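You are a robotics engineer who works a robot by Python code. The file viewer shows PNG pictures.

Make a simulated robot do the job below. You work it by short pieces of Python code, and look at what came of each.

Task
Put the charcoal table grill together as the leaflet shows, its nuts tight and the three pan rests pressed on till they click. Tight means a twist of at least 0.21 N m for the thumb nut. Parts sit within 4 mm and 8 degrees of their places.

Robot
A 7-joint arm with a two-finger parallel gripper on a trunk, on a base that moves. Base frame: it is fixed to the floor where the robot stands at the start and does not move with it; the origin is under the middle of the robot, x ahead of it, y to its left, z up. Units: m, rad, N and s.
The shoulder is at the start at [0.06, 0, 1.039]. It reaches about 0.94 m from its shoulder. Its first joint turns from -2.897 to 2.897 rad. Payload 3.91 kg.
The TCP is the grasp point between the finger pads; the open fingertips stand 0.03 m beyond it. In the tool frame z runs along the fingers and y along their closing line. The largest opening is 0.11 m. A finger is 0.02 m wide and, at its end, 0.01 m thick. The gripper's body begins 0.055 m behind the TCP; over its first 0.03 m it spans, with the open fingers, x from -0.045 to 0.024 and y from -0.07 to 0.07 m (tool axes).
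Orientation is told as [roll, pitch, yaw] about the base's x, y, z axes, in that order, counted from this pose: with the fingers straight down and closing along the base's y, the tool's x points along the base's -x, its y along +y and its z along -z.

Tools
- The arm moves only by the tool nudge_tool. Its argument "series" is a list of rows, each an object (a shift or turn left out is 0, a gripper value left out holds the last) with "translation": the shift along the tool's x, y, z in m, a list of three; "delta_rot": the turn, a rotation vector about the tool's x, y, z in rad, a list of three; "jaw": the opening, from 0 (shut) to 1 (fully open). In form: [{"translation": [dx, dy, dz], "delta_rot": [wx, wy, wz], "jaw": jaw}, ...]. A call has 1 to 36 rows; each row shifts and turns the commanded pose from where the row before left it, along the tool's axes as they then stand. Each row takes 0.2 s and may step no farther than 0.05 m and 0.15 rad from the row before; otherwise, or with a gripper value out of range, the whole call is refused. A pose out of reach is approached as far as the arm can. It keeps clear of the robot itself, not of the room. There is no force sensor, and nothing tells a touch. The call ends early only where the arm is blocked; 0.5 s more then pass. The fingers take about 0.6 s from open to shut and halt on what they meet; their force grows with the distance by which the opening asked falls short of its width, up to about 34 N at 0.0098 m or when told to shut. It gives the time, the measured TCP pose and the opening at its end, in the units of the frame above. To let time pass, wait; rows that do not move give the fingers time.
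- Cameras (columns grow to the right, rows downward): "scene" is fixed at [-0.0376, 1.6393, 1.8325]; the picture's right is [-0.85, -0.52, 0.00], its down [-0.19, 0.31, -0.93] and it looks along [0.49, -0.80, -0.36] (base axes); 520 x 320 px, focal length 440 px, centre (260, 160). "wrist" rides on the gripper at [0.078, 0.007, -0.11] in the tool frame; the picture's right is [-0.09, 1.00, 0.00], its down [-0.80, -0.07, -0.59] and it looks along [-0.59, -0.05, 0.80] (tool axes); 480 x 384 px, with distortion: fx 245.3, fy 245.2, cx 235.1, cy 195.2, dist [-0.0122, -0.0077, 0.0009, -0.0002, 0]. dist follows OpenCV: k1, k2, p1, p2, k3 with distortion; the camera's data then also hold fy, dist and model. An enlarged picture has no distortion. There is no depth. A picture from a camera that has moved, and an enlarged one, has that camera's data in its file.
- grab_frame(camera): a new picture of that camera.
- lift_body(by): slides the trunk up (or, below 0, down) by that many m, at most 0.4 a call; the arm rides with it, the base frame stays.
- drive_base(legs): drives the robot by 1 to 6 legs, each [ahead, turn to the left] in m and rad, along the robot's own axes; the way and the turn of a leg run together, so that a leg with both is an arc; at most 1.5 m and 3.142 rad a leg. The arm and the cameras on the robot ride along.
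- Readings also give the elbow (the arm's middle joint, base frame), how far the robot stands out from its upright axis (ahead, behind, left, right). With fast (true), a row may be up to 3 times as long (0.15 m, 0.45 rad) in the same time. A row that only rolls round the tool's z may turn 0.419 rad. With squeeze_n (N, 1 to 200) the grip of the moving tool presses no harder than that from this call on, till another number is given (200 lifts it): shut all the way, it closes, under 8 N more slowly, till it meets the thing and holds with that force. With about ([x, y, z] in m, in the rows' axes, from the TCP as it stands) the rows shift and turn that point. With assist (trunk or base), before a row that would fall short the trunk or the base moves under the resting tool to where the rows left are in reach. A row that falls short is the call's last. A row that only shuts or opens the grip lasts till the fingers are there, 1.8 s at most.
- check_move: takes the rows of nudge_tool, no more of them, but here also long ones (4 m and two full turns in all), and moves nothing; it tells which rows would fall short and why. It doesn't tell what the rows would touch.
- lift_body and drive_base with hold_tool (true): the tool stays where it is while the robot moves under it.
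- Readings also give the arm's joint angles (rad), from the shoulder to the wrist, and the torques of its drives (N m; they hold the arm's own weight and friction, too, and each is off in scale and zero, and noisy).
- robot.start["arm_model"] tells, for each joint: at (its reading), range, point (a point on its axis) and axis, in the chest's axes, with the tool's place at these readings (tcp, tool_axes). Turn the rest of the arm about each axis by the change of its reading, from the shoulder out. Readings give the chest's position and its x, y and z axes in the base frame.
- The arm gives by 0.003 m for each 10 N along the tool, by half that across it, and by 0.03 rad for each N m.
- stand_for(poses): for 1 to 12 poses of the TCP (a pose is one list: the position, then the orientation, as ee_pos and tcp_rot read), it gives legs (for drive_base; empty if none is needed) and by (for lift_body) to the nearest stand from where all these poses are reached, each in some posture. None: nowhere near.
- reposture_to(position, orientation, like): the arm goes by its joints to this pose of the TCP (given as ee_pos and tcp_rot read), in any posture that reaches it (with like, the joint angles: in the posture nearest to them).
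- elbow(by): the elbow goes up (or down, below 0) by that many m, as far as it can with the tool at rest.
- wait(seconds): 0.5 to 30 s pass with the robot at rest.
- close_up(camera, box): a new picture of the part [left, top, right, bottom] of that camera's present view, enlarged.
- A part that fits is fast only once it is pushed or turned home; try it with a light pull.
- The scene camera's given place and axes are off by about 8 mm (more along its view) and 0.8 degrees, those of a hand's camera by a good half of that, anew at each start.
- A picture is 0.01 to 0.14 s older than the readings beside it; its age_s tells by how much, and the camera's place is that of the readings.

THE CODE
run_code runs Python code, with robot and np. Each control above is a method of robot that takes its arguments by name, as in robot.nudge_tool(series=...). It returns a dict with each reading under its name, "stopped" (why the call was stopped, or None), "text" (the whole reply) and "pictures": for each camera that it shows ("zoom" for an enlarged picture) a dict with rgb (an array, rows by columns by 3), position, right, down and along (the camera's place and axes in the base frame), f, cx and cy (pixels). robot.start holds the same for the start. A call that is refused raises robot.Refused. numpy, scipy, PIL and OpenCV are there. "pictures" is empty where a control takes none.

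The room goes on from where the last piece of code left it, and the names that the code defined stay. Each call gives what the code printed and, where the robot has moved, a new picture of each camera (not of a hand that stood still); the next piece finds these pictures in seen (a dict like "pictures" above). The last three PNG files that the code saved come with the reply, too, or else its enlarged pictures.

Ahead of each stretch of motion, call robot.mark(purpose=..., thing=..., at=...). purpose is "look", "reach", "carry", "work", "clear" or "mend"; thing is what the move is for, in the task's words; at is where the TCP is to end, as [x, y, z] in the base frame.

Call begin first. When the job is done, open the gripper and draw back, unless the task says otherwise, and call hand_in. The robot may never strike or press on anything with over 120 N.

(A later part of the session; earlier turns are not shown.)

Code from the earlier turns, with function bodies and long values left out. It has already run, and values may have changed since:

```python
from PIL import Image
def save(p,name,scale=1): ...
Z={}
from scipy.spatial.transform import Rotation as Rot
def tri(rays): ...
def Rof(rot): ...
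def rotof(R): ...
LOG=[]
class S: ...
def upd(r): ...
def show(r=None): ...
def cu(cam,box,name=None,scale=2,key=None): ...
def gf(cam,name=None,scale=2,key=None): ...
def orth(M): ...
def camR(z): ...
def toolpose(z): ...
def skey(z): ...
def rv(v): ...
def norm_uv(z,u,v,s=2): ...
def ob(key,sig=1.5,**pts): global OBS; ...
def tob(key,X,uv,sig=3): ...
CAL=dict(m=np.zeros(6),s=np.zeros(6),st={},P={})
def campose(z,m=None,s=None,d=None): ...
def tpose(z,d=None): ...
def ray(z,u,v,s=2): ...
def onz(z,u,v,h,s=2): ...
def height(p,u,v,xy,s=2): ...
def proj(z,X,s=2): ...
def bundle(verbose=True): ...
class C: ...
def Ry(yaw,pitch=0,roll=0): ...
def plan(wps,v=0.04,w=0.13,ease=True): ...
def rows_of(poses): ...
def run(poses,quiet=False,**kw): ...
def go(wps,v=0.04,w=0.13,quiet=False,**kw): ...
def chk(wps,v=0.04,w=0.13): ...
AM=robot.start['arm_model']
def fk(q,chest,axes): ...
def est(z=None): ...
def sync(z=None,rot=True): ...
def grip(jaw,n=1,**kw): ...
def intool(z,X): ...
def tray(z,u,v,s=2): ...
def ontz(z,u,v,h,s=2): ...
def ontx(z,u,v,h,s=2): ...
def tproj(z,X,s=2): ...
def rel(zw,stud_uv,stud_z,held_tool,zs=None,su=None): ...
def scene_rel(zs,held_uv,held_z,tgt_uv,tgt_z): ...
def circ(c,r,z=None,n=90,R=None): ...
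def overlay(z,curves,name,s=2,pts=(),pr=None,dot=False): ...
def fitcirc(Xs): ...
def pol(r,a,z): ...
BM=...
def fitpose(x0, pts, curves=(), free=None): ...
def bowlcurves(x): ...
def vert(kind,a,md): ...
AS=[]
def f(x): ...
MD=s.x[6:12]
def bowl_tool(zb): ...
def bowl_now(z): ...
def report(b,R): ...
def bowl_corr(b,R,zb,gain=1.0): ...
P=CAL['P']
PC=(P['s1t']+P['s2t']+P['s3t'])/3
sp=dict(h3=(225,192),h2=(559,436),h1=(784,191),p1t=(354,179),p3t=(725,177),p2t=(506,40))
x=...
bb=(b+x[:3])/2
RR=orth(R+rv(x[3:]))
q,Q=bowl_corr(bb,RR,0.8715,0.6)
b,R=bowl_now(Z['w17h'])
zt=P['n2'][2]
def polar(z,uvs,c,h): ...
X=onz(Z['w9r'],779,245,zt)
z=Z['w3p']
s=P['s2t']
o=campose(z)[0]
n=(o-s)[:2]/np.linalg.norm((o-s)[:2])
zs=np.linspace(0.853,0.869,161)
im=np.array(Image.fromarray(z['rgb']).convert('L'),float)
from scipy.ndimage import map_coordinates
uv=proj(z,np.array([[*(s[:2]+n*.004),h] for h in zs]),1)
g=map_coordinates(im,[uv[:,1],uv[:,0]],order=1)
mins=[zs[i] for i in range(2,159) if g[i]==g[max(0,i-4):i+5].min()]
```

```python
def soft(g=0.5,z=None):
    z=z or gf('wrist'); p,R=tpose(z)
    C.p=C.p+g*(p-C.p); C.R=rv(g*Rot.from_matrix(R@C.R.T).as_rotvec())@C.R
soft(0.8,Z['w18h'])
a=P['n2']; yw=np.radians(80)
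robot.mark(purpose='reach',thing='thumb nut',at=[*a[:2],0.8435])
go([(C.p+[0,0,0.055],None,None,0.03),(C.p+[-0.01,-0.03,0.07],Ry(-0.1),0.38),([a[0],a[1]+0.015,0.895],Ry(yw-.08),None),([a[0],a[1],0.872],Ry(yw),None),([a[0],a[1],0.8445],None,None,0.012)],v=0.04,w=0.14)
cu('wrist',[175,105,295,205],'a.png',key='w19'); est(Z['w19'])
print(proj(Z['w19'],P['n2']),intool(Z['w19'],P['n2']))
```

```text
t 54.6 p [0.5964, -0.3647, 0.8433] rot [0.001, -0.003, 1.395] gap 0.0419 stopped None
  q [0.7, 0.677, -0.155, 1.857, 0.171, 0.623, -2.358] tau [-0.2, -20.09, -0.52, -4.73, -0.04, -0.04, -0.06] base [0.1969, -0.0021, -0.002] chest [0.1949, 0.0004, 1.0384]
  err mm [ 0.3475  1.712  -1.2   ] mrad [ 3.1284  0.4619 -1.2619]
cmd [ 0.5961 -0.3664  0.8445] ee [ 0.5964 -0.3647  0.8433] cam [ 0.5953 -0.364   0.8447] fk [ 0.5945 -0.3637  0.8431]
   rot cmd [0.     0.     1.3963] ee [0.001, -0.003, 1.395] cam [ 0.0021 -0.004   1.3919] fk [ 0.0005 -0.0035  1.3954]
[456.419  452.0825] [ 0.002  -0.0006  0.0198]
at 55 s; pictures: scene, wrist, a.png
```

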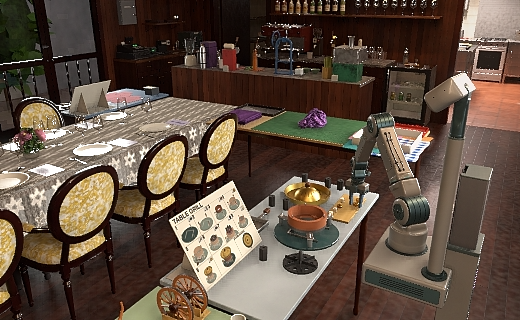

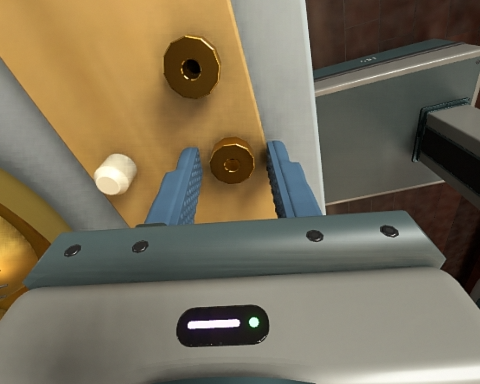

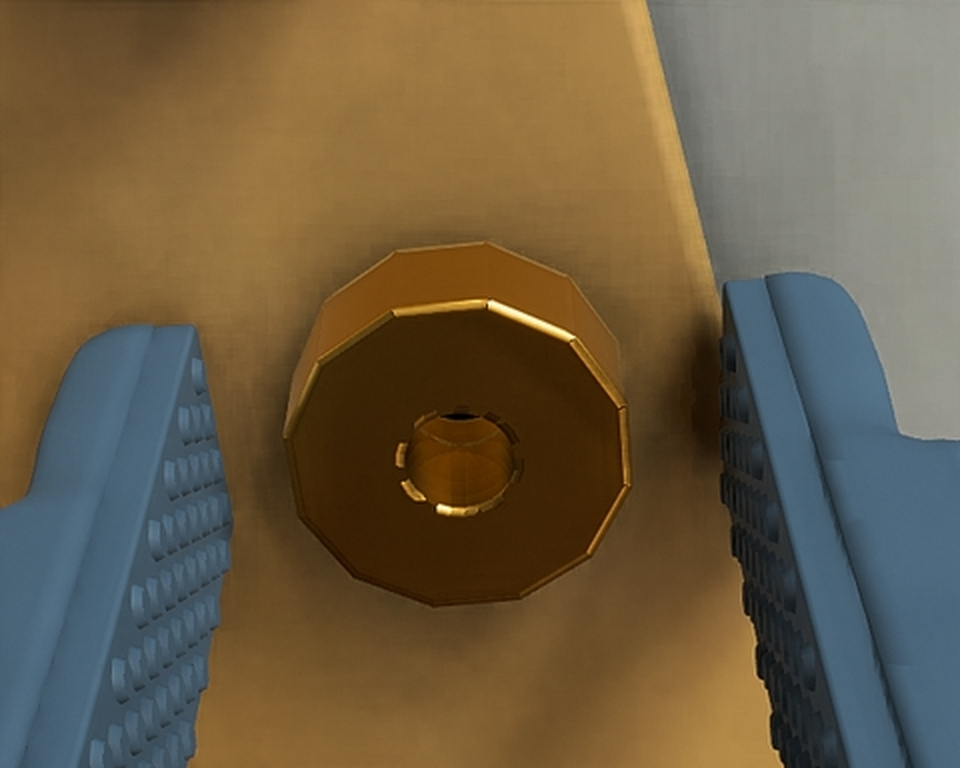

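```python
NV=[(284,439),(316,360),(392,309),(488,299),(575,337),(626,407),(632,485),(592,556),(521,599),(433,604),(353,578),(297,513)]
for h in (0.019,0.020,0.021,0.022):
    Xs=[ontz(Z['w19'],u,v,h) for u,v in NV]; print(h,fitcirc(Xs),ontz(Z['w19'],460,461,h-.0005))
ob('w19',sig=3,n2=(460,461))
```

```text
0.019 (array([ 0.0016, -0.0004]), np.float64(0.013823636364717475)) [ 0.0019 -0.0003  0.0185]
0.02 (array([ 0.0011, -0.0005]), np.float64(0.013930609423533854)) [ 0.0014 -0.0004  0.0195]
0.021 (array([ 0.0005, -0.0006]), np.float64(0.014037582482350238)) [ 0.0008 -0.0004  0.0205]
0.022 (array([-0.0001, -0.0006]), np.float64(0.014144555541166608)) [ 0.0002 -0.0005  0.0215]
at 55 s; pictures: none, as the robot has not moved
```

```python
grip(0.0,squeeze_n=20)
s=P['s2t']; yw=2.25; noff=np.array([0.001,0,0.036])
robot.mark(purpose='carry',thing='thumb nut',at=[*s[:2],0.903])
soft(0.5)
tp=np.r_[s[:2],0.897]-Ry(yw)@noff
go([(C.p+[0,0,0.03],None,None,0.02),([0.61,-0.27,0.925],Ry(1.7),None),(tp+[-0.004,-0.02,0.002],Ry(yw-0.05),None),(tp,Ry(yw),None)],v=0.04,w=0.14)
cu('wrist',[175,85,295,195],'a.png',key='w20'); est(Z['w20']); cu('scene',[315,192,345,222],'b.png',key='s20')
print(proj(Z['w20'],P['s2t']),intool(Z['w20'],P['s2t']))
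```

```text
t 56.4 p [0.5956, -0.3658, 0.8437] rot [0.002, -0.006, 1.393] gap 0.0254 stopped None
  q [0.702, 0.679, -0.155, 1.852, 0.171, 0.627, -2.358] tau [0.19, -19.72, -0.6, -5.24, -0.14, -0.05, -0.1] base [0.1969, -0.0021, -0.002] chest [0.195, 0.0003, 1.0384]
t 58.9 p [0.6354, -0.1123, 0.9329] rot [-0.005, 0.003, 2.251] gap 0.0254 stopped None
  q [0.347, 0.307, 0.068, 2.173, -0.03, 0.658, -2.512] tau [0.21, -14.42, 1.12, -5.18, 0.0, -0.06, -0.13] base [0.1969, -0.0021, -0.002] chest [0.1948, 0.0004, 1.0387]
  err mm [-1.9805  1.3544 -0.1   ] mrad [ 0.8095 -5.7745  1.0075]
cmd [ 0.6374 -0.1137  0.933 ] ee [ 0.6354 -0.1123  0.9329] cam [ 0.6358 -0.1131  0.9331] fk [ 0.6351 -0.1123  0.9319]
   rot cmd [0.   0.   2.25] ee [-0.005, 0.003, 2.251] cam [-0.0027  0.0027  2.2501] fk [-0.0044  0.0026  2.2517]
[461.8979 346.2711] [ 0.0027 -0.0005  0.063 ]
at 59 s; pictures: scene, wrist, a.png, b.png
```

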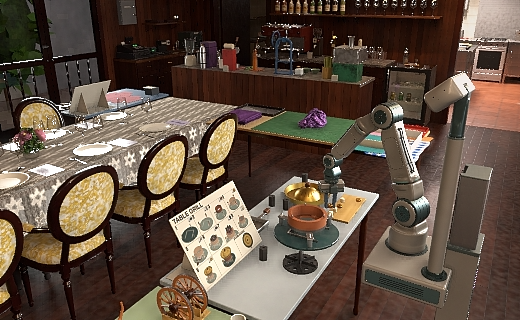

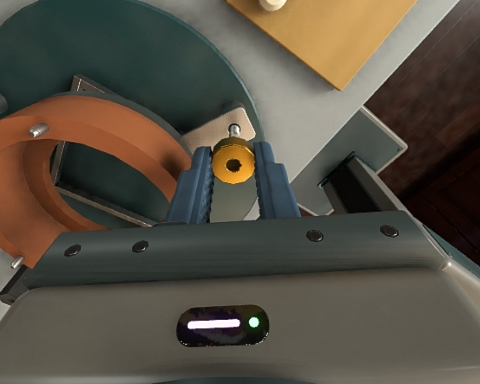

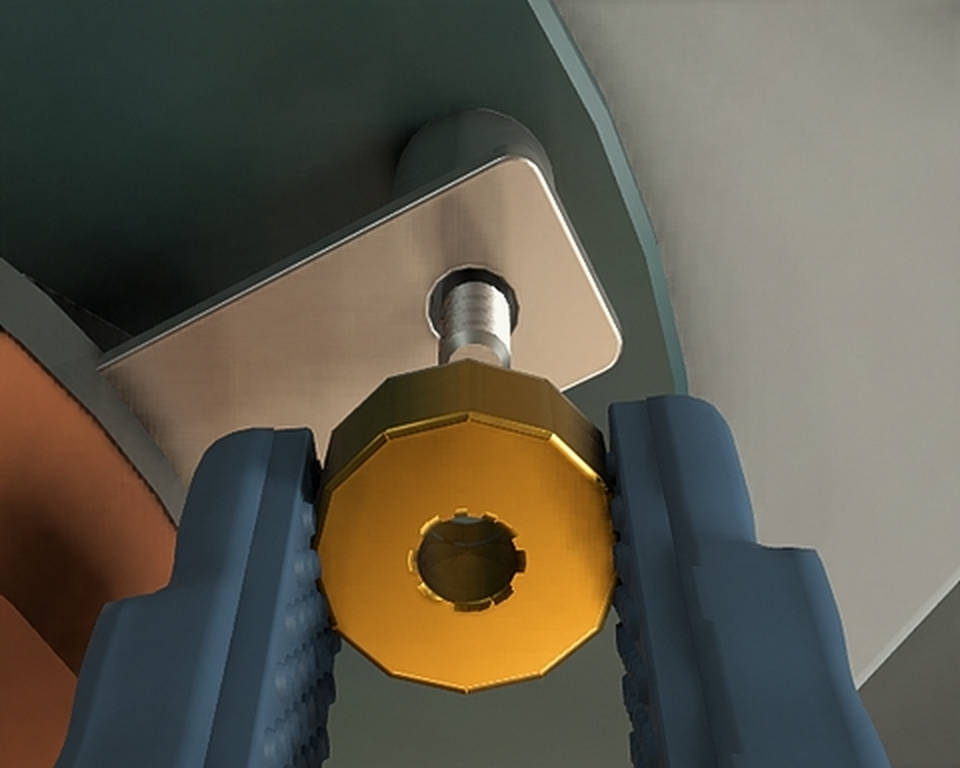

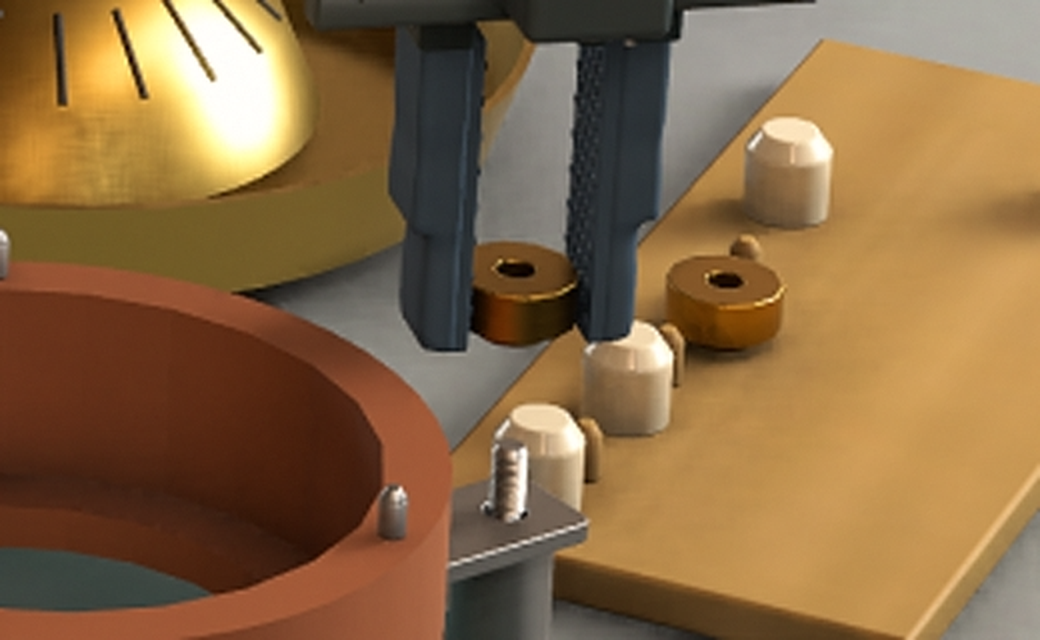

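```python
cu('wrist',[215,110,255,142],'a.png',key='w20z'); cu('wrist',[0,60,200,220],'b.png',key='w20l'); cu('wrist',[220,0,420,140],'c.png',key='w20r')
NV=[(469,413),(553,432),(606,483),(603,622),(545,675),(467,694),(388,678),(334,628),(318,557),(330,488),(386,434)]
for h in (0.019,0.020,0.021,0.022):
    Xs=[ontz(Z['w20'],u,v,h) for u,v in NV]; print(h,fitcirc(Xs),ontz(Z['w20'],467,561,h-.0005))
print(proj(Z['w20z'],P['s2t']),proj(Z['w20l'],P['uc1']),proj(Z['w20r'],P['bc2']))
```

```text
0.019 (array([0.0013, 0.0003]), np.float64(0.013710561634050865)) [0.0016 0.0001 0.0185]
0.02 (array([0.0008, 0.0002]), np.float64(0.013816659673480511)) [0.0011 0.     0.0195]
0.021 (array([0.0002, 0.0002]), np.float64(0.013922757712910155)) [ 0.0005 -0.      0.0205]
0.022 (array([-0.0004,  0.0001]), np.float64(0.0140288557523398)) [-0.     -0.0001  0.0215]
[419.4334 587.2509] [357.393   74.5895] [561.1032 470.1227]
at 59 s; pictures: a.png, b.png, c.png
```

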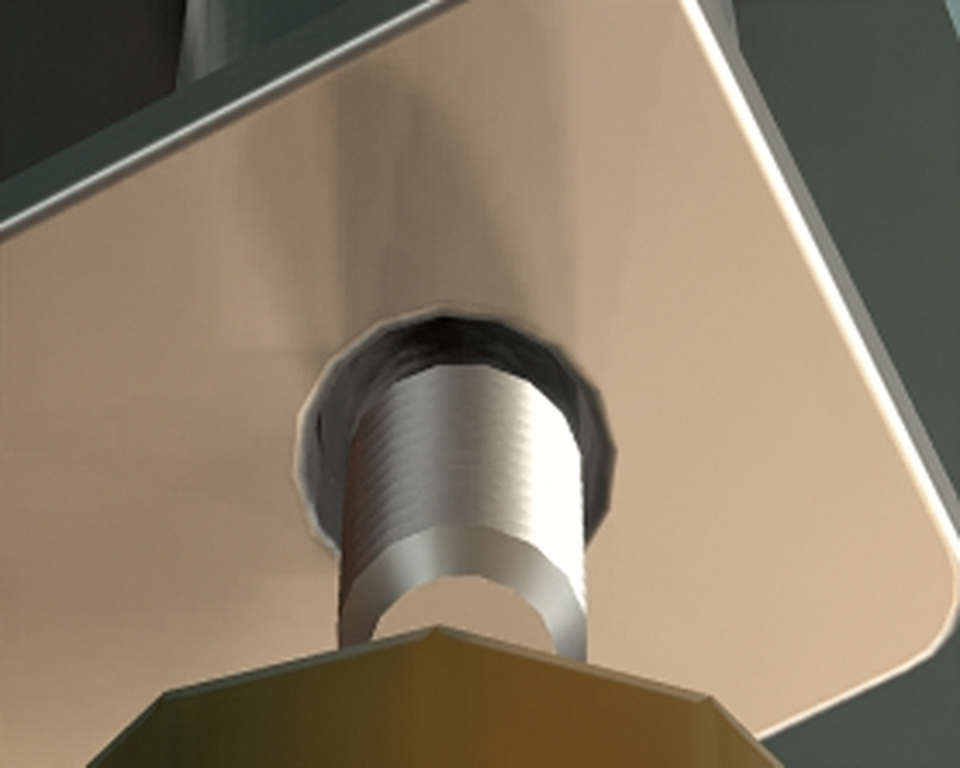

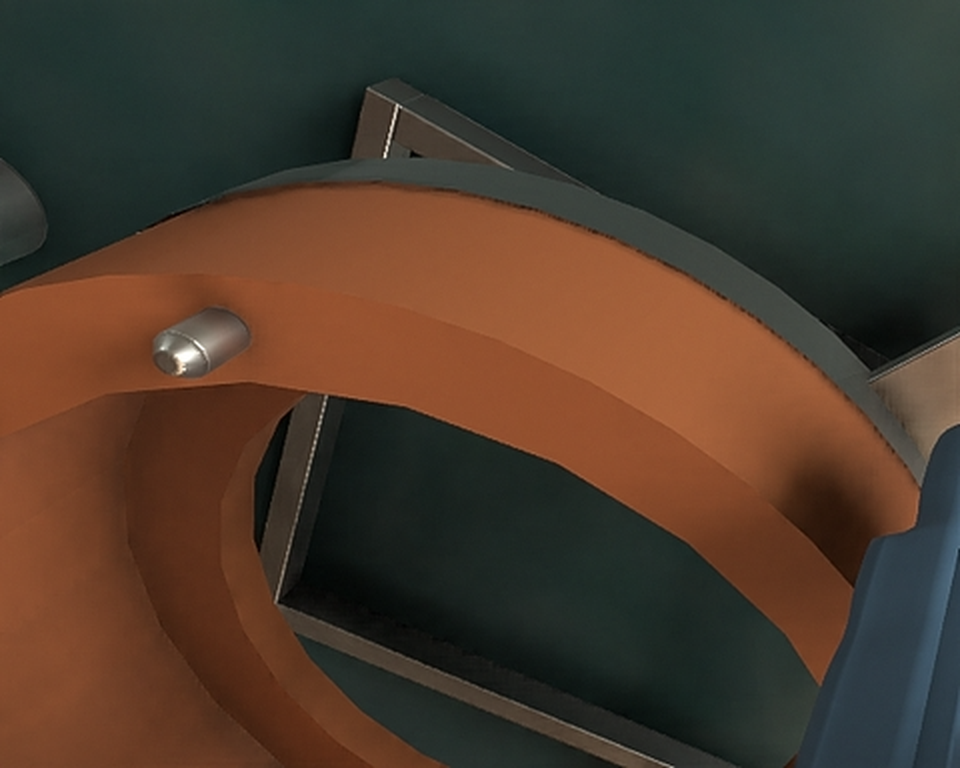

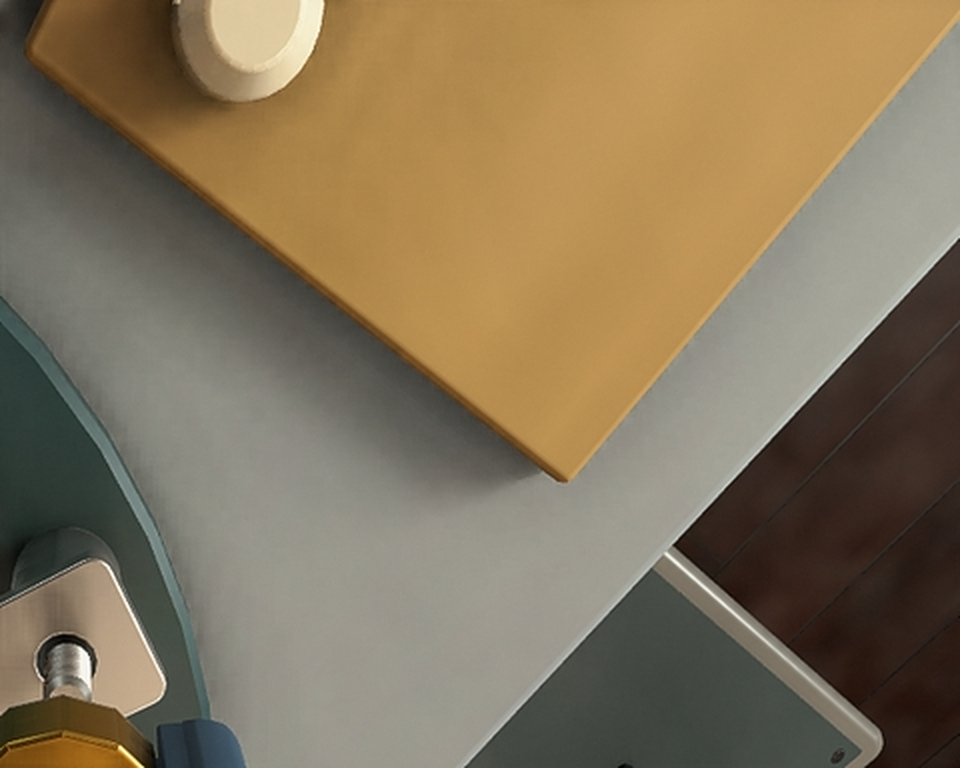

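```python
ob('w20z',sig=6,s2t=(463,662)); ob('w20l',sig=2.5,uc1=(367,87)); ob('w20r',sig=4,bc2=(567,480),bc1=(27,53))
bundle(False); P=CAL['P']; print(CAL['st'][skey(Z['w20'])], P['s2t'])
noff=np.array([0.0007,0.0001,0.036])
d=rel(Z['w20z'],(463,662),P['s2t'][2],noff)
p,R=tpose(Z['w20']); n,o=scene_rel(Z['s20'],(516,268),p[2]-0.0205,(511,448),P['s2t'][2]); print(d@n*1000)
print('nut top z from scene',height(Z['s20'],516,268,p+R@noff),'tool z',p[2])
```

```text
cost 43.2 n 212
mount [-0.0036  0.     -0.0006  0.001   0.0052  0.0008] [0.0003 0.0002 0.0004 0.0014 0.001  0.001 ]
scene [0.004  0.0022 0.0085 0.0081 0.0069 0.0043] [0.0028 0.0034 0.004  0.0017 0.0014 0.0017]
[ 0.0015 -0.0006 -0.0005 -0.0001 -0.0002 -0.    ] [ 0.6375 -0.1143  0.8706]
wrist says move [-0.3308 -0.3771]
scene: n [-0.9328 -0.3605] offset along n mm 1.26625333442934 along -4.916509794045162
0.4444972930014743
nut top z from scene 0.9138657679588 tool z 0.9325428729868204
at 59 s; pictures: none, as the robot has not moved
```

```python
def jac(q,r=None):
    r=r or S.r; R=np.eye(3); t=np.zeros(3); ax=[]; pt_=[]
    for i in range(7):
        a=np.array(AM['axis'][i]); a=a/np.linalg.norm(a); p_=np.array(AM['point'][i]); ax.append(R@a); pt_.append(R@p_+t)
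        Ri=rv(a*(q[i]-AM['at'][i])); t=t+R@(p_-Ri@p_); R=R@Ri
    tcp=R@np.array(AM['tcp'])+t; A=np.array(r['chest axes']).T
    return np.array([np.r_[A@np.cross(a,tcp-p_),A@a] for a,p_ in zip(ax,pt_)]).T
def force(tau0):
    J=jac(S.q); W=1/np.array([.3,.6,.4,.4,.08,.1,.05])
    F=np.linalg.lstsq((J[:3].T*W[:,None])[:6],((S.tau-tau0)*W)[:6],rcond=None)[0]
    print('  force by hand on thing ~',np.round(F,1),'j7',round(S.tau[6]-tau0[6],2)); return F
tau0=S.tau.copy(); e0=S.p-C.p
q=C.p+[-0.0005,-0.0004,0]
go([([q[0],q[1],0.912],None,None,0.012),([q[0],q[1],0.9025],None,None,0.003)])
force(tau0)
cu('wrist',[175,105,295,205],'a.png',key='w21'); cu('scene',[315,195,345,225],'b.png',key='s21')
```

```text
t 60.5 p [0.6346, -0.1139, 0.9039] rot [-0.007, 0.005, 2.25] gap 0.0254 stopped None
  q [0.351, 0.368, 0.068, 2.192, -0.038, 0.578, -2.508] tau [-0.21, -9.52, 0.8, -2.67, -0.14, -0.17, -0.14] base [0.1969, -0.0021, -0.002] chest [0.1944, 0.0006, 1.0388]
  err mm [-2.2805  0.1544  1.4   ] mrad [ 0.5069 -8.5874  0.0175]
  force by hand on thing ~ [  0.5  -0.4 -12.6] j7 -0.01
at 61 s; pictures: scene, wrist, a.png, b.png
```

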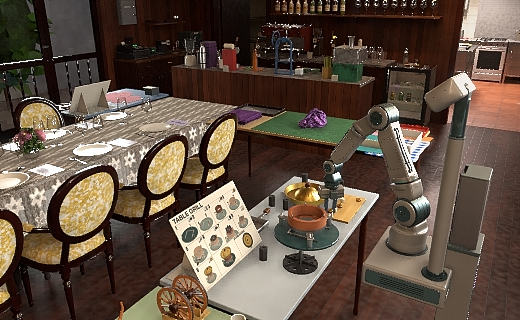

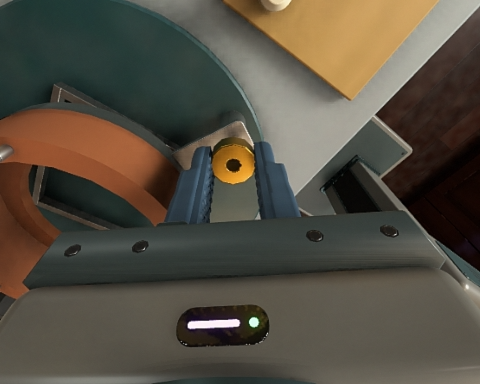

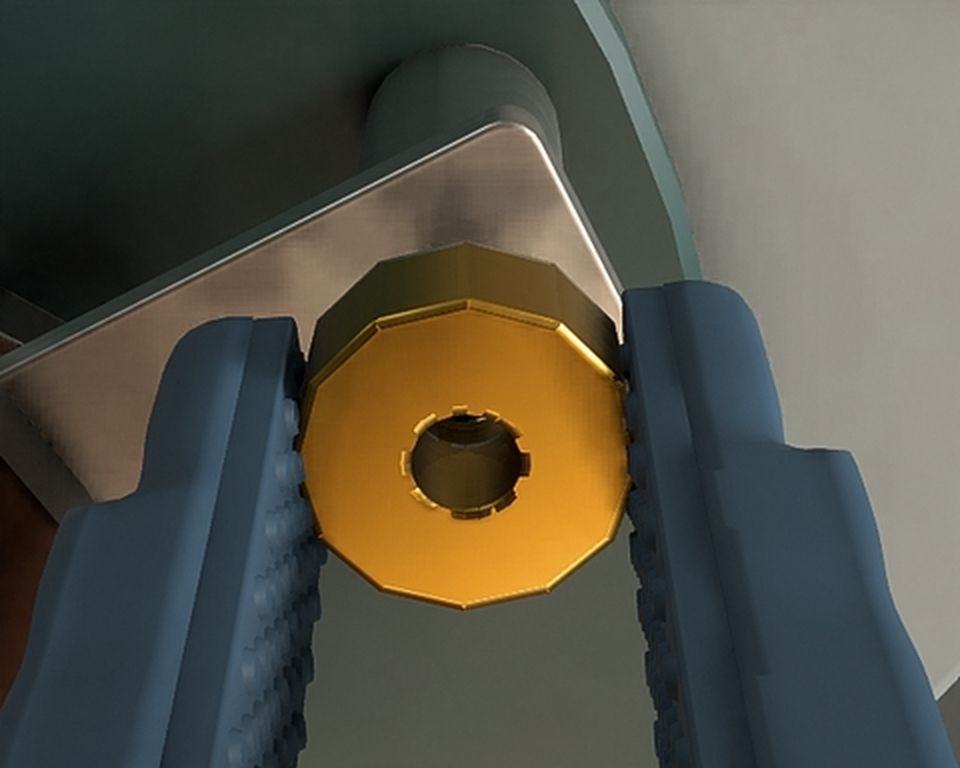

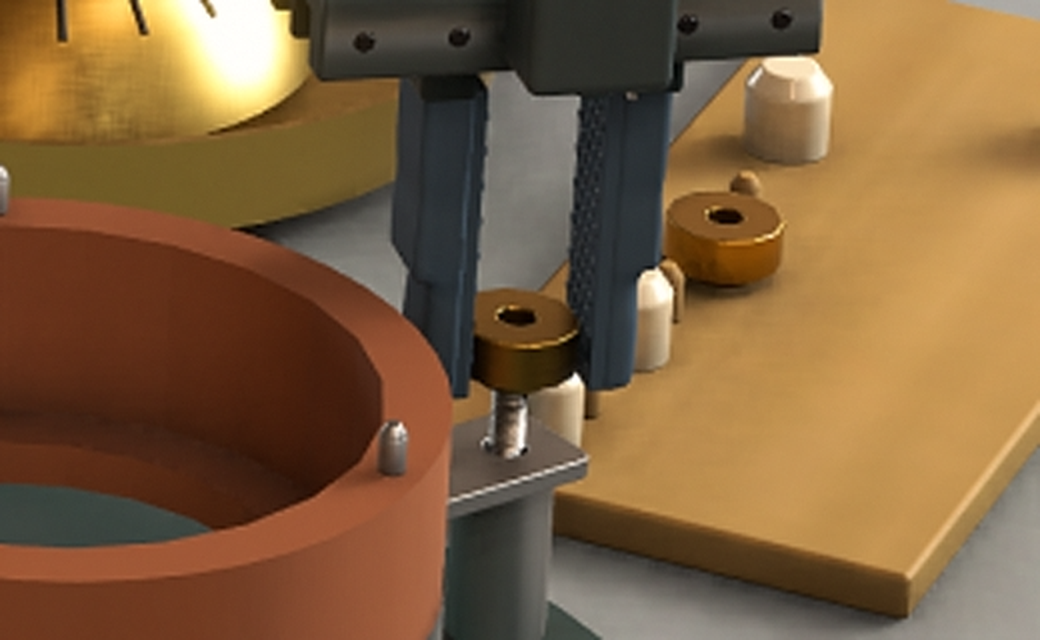

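```python
def roll(total,step=0.41,about=None,jaw=None,pre=(),post=(),**kw):
    n=int(np.ceil(abs(total)/step-1e-6)); rows=list(pre)+[{'delta_rot':[0,0,total/n]} for _ in range(n)]+list(post)
    if jaw is not None: rows[len(pre)]['jaw']=jaw
    if about is not None: kw['about']=list(map(float,about))
    r=robot.nudge_tool(series=rows,**kw); upd(r)
    ab=np.zeros(3) if about is None else np.array(about)
    for w in rows:
        c=C.p+C.R@ab+C.R@np.array(w.get('translation',[0,0,0])); C.R=C.R@rv(w.get('delta_rot',[0,0,0])); C.p=c-C.R@ab
        C.jaw=w.get('jaw',C.jaw)
    show(); print('  err mm',(S.p-C.p)*1000,'mrad',Rot.from_matrix(S.R@C.R.T).as_rotvec()*1000)
    if r['stopped']: print('STOPPED',r['text']); raise RuntimeError('stopped')
    return r
robot.mark(purpose='work',thing='thumb nut',at=[0.638,-0.114,0.889])
roll(np.radians(300),step=0.35,about=[0.0007,0,0])
force(tau0)
cu('wrist',[175,105,295,205],'a.png',key='w22'); cu('scene',[315,195,345,225],'b.png',key='s22')
```

```text
t 63.9 p [0.6358, -0.1138, 0.9022] rot [0.0, -0.006, -2.987] gap 0.0254 stopped None
  q [-0.641, 0.73, -1.18, 2.185, 0.92, 0.883, 1.862] tau [-1.06, -14.49, -4.74, -5.42, 0.64, -0.23, -0.06] base [0.1969, -0.0021, -0.002] chest [0.1947, 0.0003, 1.038]
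  err mm [-0.8287  0.9076 -0.3   ] mrad [-0.9269  5.928  -1.0122]
  force by hand on thing ~ [ 2.1  0.  10.6] j7 0.07
at 64 s; pictures: scene, wrist, a.png, b.png
```

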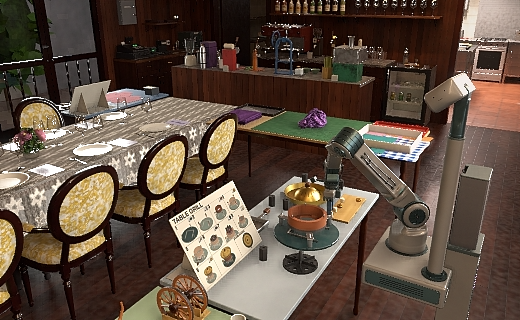

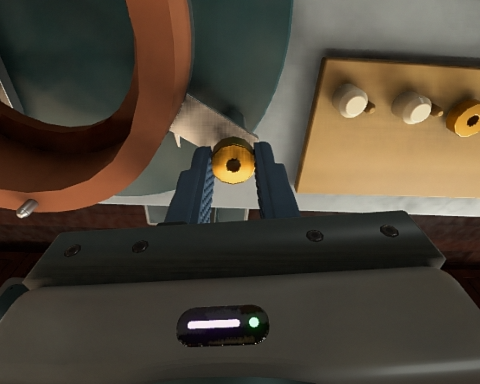

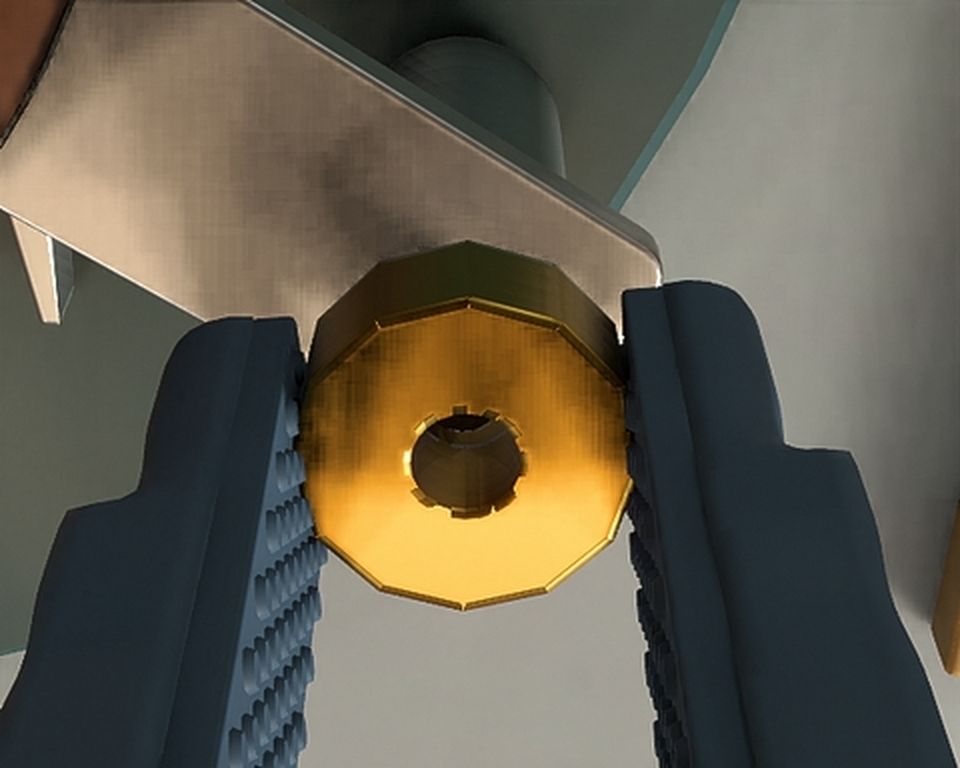

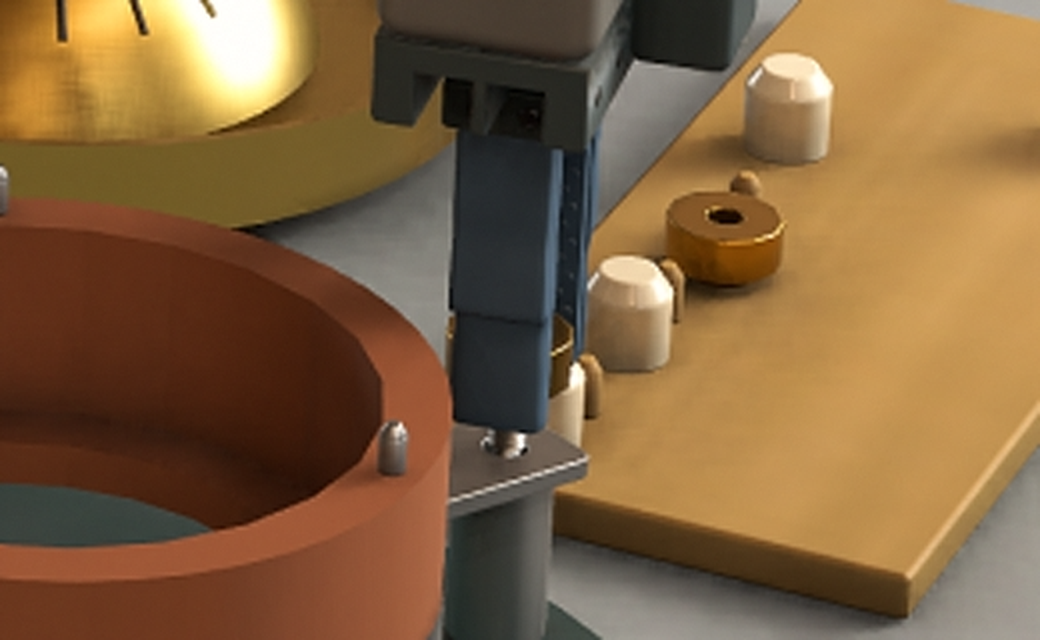

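```python
cu('wrist',[215,150,253,182],'a.png',key='w22z'); cu('scene',[322,205,338,220],'b.png',key='s22z'); est(Z['w22'])
print(S.r['elbow'])
z=Z['s22z']; s=P['s2t']; p,R=tpose(Z['w22'])
overlay(z,[np.array([[*s[:2],.81],[*s[:2],.92]]),circ(s,.004,.8532),circ(s,.014,p[2]-.0205),circ(s,.014,p[2]-.032)],'c.png')
print(intool(Z['w22'],P['s2t']))
```

```text
cmd [ 0.6366 -0.1147  0.9025] ee [ 0.6358 -0.1138  0.9022] cam [ 0.6352 -0.1152  0.9027] fk [ 0.6348 -0.1146  0.9012]
   rot cmd [ 0.     0.    -2.986] ee [0.0, -0.006, -2.987] cam [-0.0004 -0.0062 -2.9872] fk [-0.0013 -0.0058 -2.9881]
[0.4872, 0.1272, 1.3146]
[0.0022 0.0001 0.0318]
at 64 s; pictures: a.png, b.png, c.png
```

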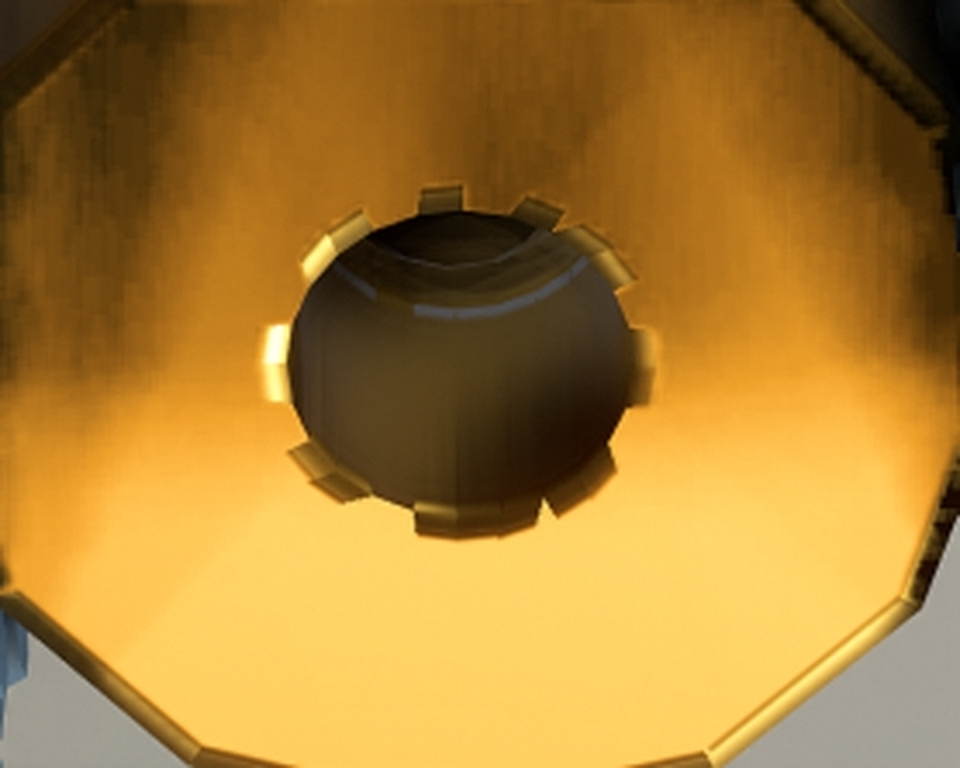

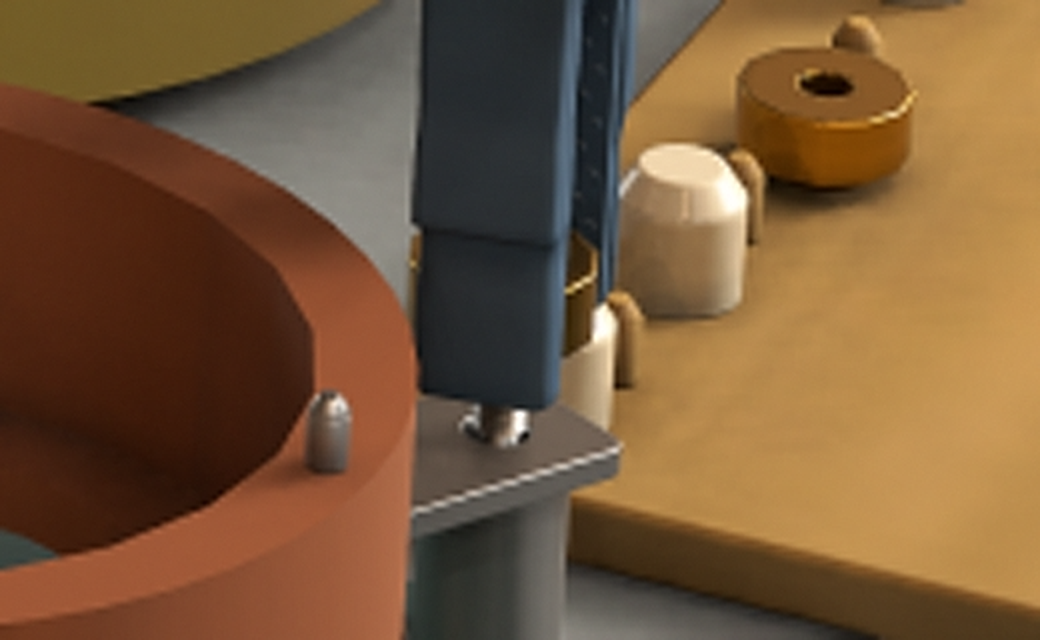

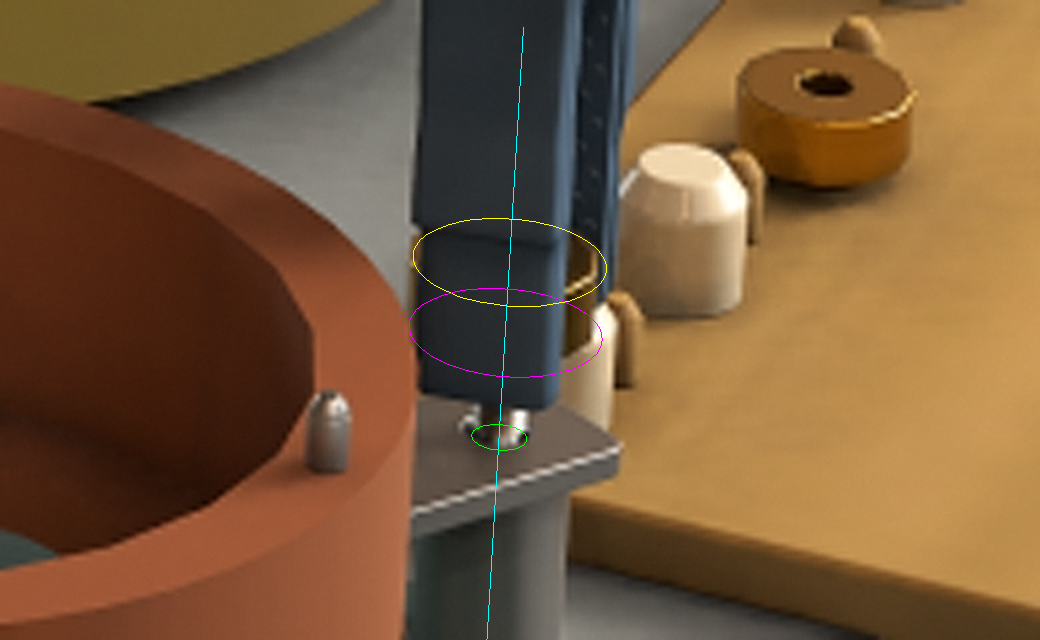

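```python
def frames(q):
    R=np.eye(3); t=np.zeros(3); out=[]
    for i in range(7):
        a=np.array(AM['axis'][i]); a=a/np.linalg.norm(a); p_=np.array(AM['point'][i]); A_,P_=R@a,R@p_+t
        Ri=rv(a*(q[i]-AM['at'][i])); t=t+R@(p_-Ri@p_); R=R@Ri; out.append((A_,P_,R.copy()))
    return out
def greg(q):
    F=frames(q); Y=np.zeros((7,28)); g=np.array([0,0,9.81])
    for i in range(7):
        a,p_,_=F[i]
        for k in range(i,7):
            _,pk,Rk=F[k]; Y[i,4*k]=a@np.cross(pk-p_,g)
            for j in range(3): Y[i,4*k+1+j]=a@np.cross(Rk[:,j],g)
    return np.c_[Y,np.eye(7)]
for i,l in enumerate(LOG): print(i,l['clock'],l['finger_gap'],l['ee_pos'])
FREE=[l for l in LOG if (l['finger_gap']>0.03 or l['clock'] in (9.2,19.4,30.9,58.9))]
SG=np.array([.25,.5,.4,.35,.06,.09,.04])
def gfit():
    global GW
    A=np.vstack([greg(l['joint angles'])/SG[:,None] for l in FREE]); b=np.concatenate([np.array(l['joint torques'])/SG for l in FREE])
    pri=np.r_[np.ravel([[m,0,0,0] for m in (2,2,2,1.5,1,0.7,0.8)]),np.zeros(7)]; sp=np.r_[np.ravel([[1.5,.3,.3,.3]]*4+[[.7,.1,.1,.1]]*3),[.5]*4,[.15]*3]
    GW=np.linalg.lstsq(np.vstack([A,np.diag(1/sp)]),np.r_[b,pri/sp],rcond=None)[0]
    print('rms',((A@GW-b).reshape(-1,7)*SG).std(0),len(FREE))
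gfit()
def force(l=None,pr=True):
    l=l or S.r; q=np.array(l['joint angles']); d=np.array(l['joint torques'])-greg(q)@GW
    J=jac(q,l); W=1/np.array([.3,.6,.45,.4,.25,.25,.05])
    F=np.linalg.lstsq((J[:3].T*W[:,None])[:6],(d*W)[:6],rcond=None)[0]
    if pr: print('  force by hand ~',np.round(F,1),'j7 twist',round(d[6],2),'res',np.round(d,2))
    return F,d[6]
for l in LOG[-5:]: force(l)
```

```text
0 0.0 0.1102 [0.2113, -0.2694, 1.1441]
1 1.8 0.1102 [0.4069, -0.2695, 1.1445]
2 4.0 0.0492 [0.6025, -0.2294, 0.9563]
3 5.6 0.0396 [0.6021, -0.2296, 0.8574]
4 7.1 0.0199 [0.6023, -0.2296, 0.8576]
5 9.2 0.0199 [0.6389, -0.1133, 0.9452]
6 11.2 0.0199 [0.6391, -0.1131, 0.8572]
7 11.7 0.0398 [0.6392, -0.1131, 0.8575]
8 14.4 0.0398 [0.6022, -0.2982, 0.8581]
9 16.3 0.0199 [0.6027, -0.298, 0.858]
10 19.4 0.0199 [0.6322, 0.1135, 0.9469]
11 21.4 0.0199 [0.6335, 0.1107, 0.8578]
12 22.0 0.0402 [0.6334, 0.1107, 0.8576]
13 26.2 0.0402 [0.6788, -0.4448, 0.858]
14 27.6 0.0199 [0.6789, -0.4449, 0.8584]
15 30.9 0.0199 [0.8285, 0.0031, 0.9481]
16 33.1 0.0199 [0.8314, 0.0022, 0.8584]
17 33.6 0.0418 [0.8316, -0.0004, 0.8579]
18 36.7 0.0418 [0.6266, 0.3637, 0.9188]
19 38.2 0.0361 [0.6328, 0.3603, 0.845]
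20 38.8 0.0127 [0.6333, 0.359, 0.8458]
21 41.0 0.0107 [0.6322, 0.3594, 0.9456]
22 45.6 0.0107 [0.6867, -0.0791, 0.9303]
23 47.1 0.0107 [0.6884, -0.08, 0.9212]
24 48.4 0.0107 [0.6892, -0.0819, 0.9087]
25 49.8 0.0107 [0.6885, -0.08, 0.8967]
26 50.4 0.0327 [0.6887, -0.0795, 0.897]
27 54.6 0.0419 [0.5964, -0.3647, 0.8433]
28 56.4 0.0254 [0.5956, -0.3658, 0.8437]
29 58.9 0.0254 [0.6354, -0.1123, 0.9329]
30 60.5 0.0254 [0.6346, -0.1139, 0.9039]
31 63.9 0.0254 [0.6358, -0.1138, 0.9022]
rms [0.1987 0.3458 0.2182 0.3091 0.0433 0.0641 0.0342] 17
  force by hand ~ [-0.4  0.3 -0.2] j7 twist 0.05 res [-0.05  0.07 -0.2   0.38  0.    0.01  0.05]
  force by hand ~ [-0.2 -0.7 -0.8] j7 twist 0.01 res [ 0.34  0.49 -0.28 -0.11 -0.1   0.    0.01]
  force by hand ~ [-0.5 -0.2  0.2] j7 twist -0.02 res [ 0.36 -0.17  0.31  0.25  0.04  0.   -0.02]
  force by hand ~ [  1.2  -0.3 -13.5] j7 twist -0.03 res [-0.06  5.41 -0.05  2.29 -0.1  -0.11 -0.03]
  force by hand ~ [ 3.2  1.  -0.1] j7 twist 0.05 res [-0.91 -0.07  0.13 -1.27  0.6  -0.17  0.05]
at 64 s; pictures: none, as the robot has not moved
```

```python
go([(C.p+[0,0,-0.002],None,None,0.002)]); force()
cu('wrist',[175,105,295,205],'a.png',key='w23'); cu('scene',[322,205,338,220],'b.png',key='s23')
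```

```text
t 64.7 p [0.6366, -0.1149, 0.8985] rot [-0.002, -0.006, -2.985] gap 0.0254 stopped None
  q [-0.635, 0.731, -1.173, 2.185, 0.923, 0.88, 1.859] tau [-0.36, -14.61, -5.24, -6.13, 0.61, -0.32, -0.13] base [0.197, -0.0021, -0.002] chest [0.1946, 0.0005, 1.038]
  err mm [-0.0287 -0.1924 -2.    ] mrad [1.0429 6.238  0.9818]
  force by hand ~ [ 3.8 -0.5  0.8] j7 twist -0.02 res [-0.21 -0.13 -0.38 -2.    0.57 -0.26 -0.02]
at 65 s; pictures: scene, wrist, a.png, b.png
```

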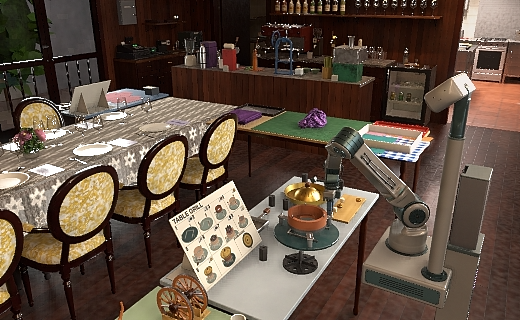

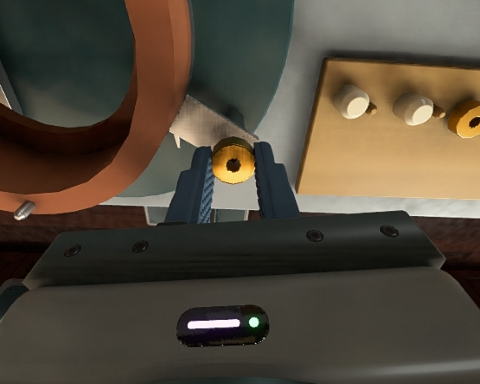

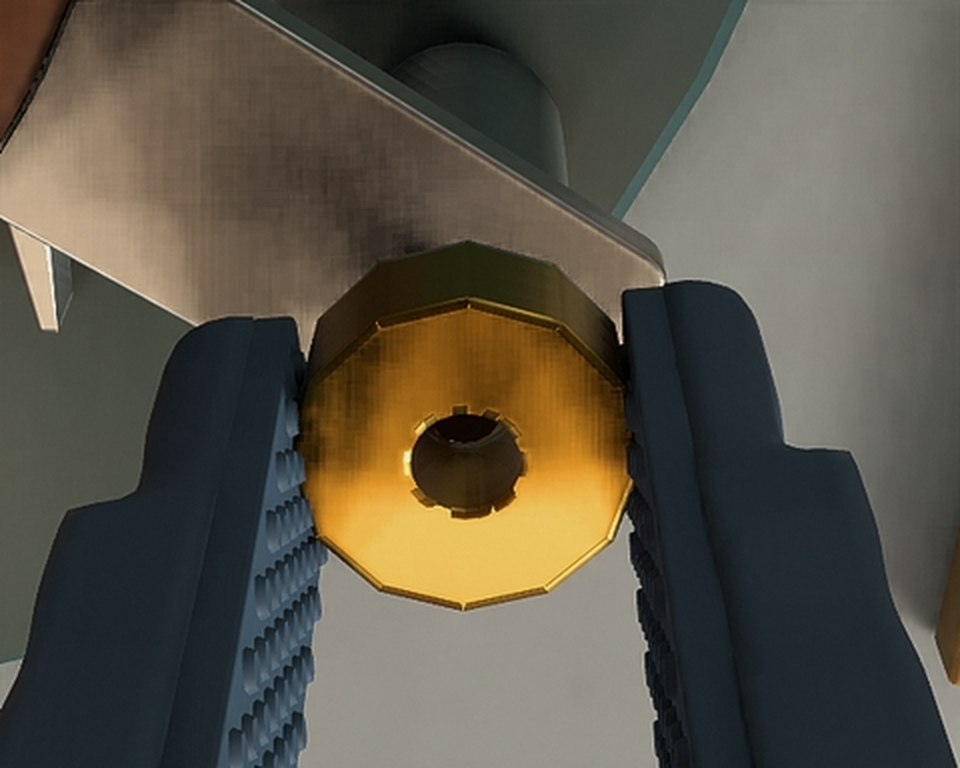

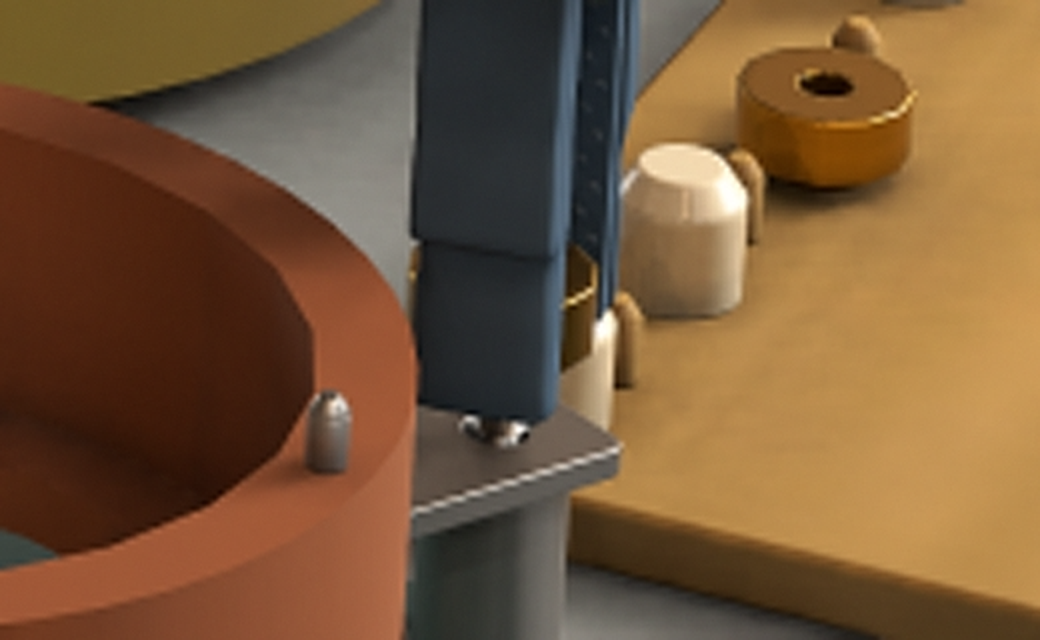

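```python
for i in range(4):
    go([(C.p+[0,0,-0.0025],None,None,0.0025)]); F,_=force()
    if F[2]<-4: break
cu('wrist',[175,105,295,205],'a.png',key='w24'); cu('scene',[322,205,338,220],'b.png',key='s24')
```

```text
t 65.2 p [0.6362, -0.1149, 0.8981] rot [-0.002, -0.004, -2.985] gap 0.0254 stopped None
  q [-0.632, 0.733, -1.166, 2.187, 0.93, 0.874, 1.854] tau [-1.11, -13.83, -4.7, -4.83, 0.56, -0.08, -0.06] base [0.197, -0.0021, -0.002] chest [0.1947, 0.0005, 1.038]
  err mm [-0.4287 -0.1924  0.1   ] mrad [1.3538 4.2623 0.9838]
  force by hand ~ [ 2.4  1.1 -1.2] j7 twist 0.05 res [-0.96  0.7   0.15 -0.73  0.52 -0.02  0.05]
t 65.8 p [0.636, -0.114, 0.8949] rot [-0.002, -0.006, -2.985] gap 0.0254 stopped None
  q [-0.627, 0.737, -1.159, 2.189, 0.935, 0.871, 1.85] tau [-0.07, -14.18, -5.09, -6.11, 0.64, -0.49, -0.1] base [0.1969, -0.0021, -0.002] chest [0.1946, 0.0005, 1.038]
  err mm [-0.6287  0.7076 -0.6   ] mrad [1.0429 6.238  0.9818]
  force by hand ~ [ 4.6 -1.4 -1.3] j7 twist 0.01 res [ 0.08  0.42 -0.24 -2.06  0.6  -0.43  0.01]
t 66.4 p [0.6354, -0.1149, 0.8936] rot [-0.002, -0.006, -2.985] gap 0.0254 stopped None
  q [-0.623, 0.74, -1.154, 2.189, 0.939, 0.867, 1.847] tau [0.34, -13.57, -4.24, -4.19, 0.65, -0.69, -0.16] base [0.1969, -0.0021, -0.002] chest [0.1944, 0.0007, 1.0381]
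  err mm [-1.2287 -0.1924  0.6   ] mrad [1.0429 6.238  0.9818]
  force by hand ~ [ 3.2 -2.  -6.3] j7 twist -0.05 res [ 0.49  1.09  0.62 -0.17  0.61 -0.63 -0.05]
at 66 s; pictures: scene, wrist, a.png, b.png
```

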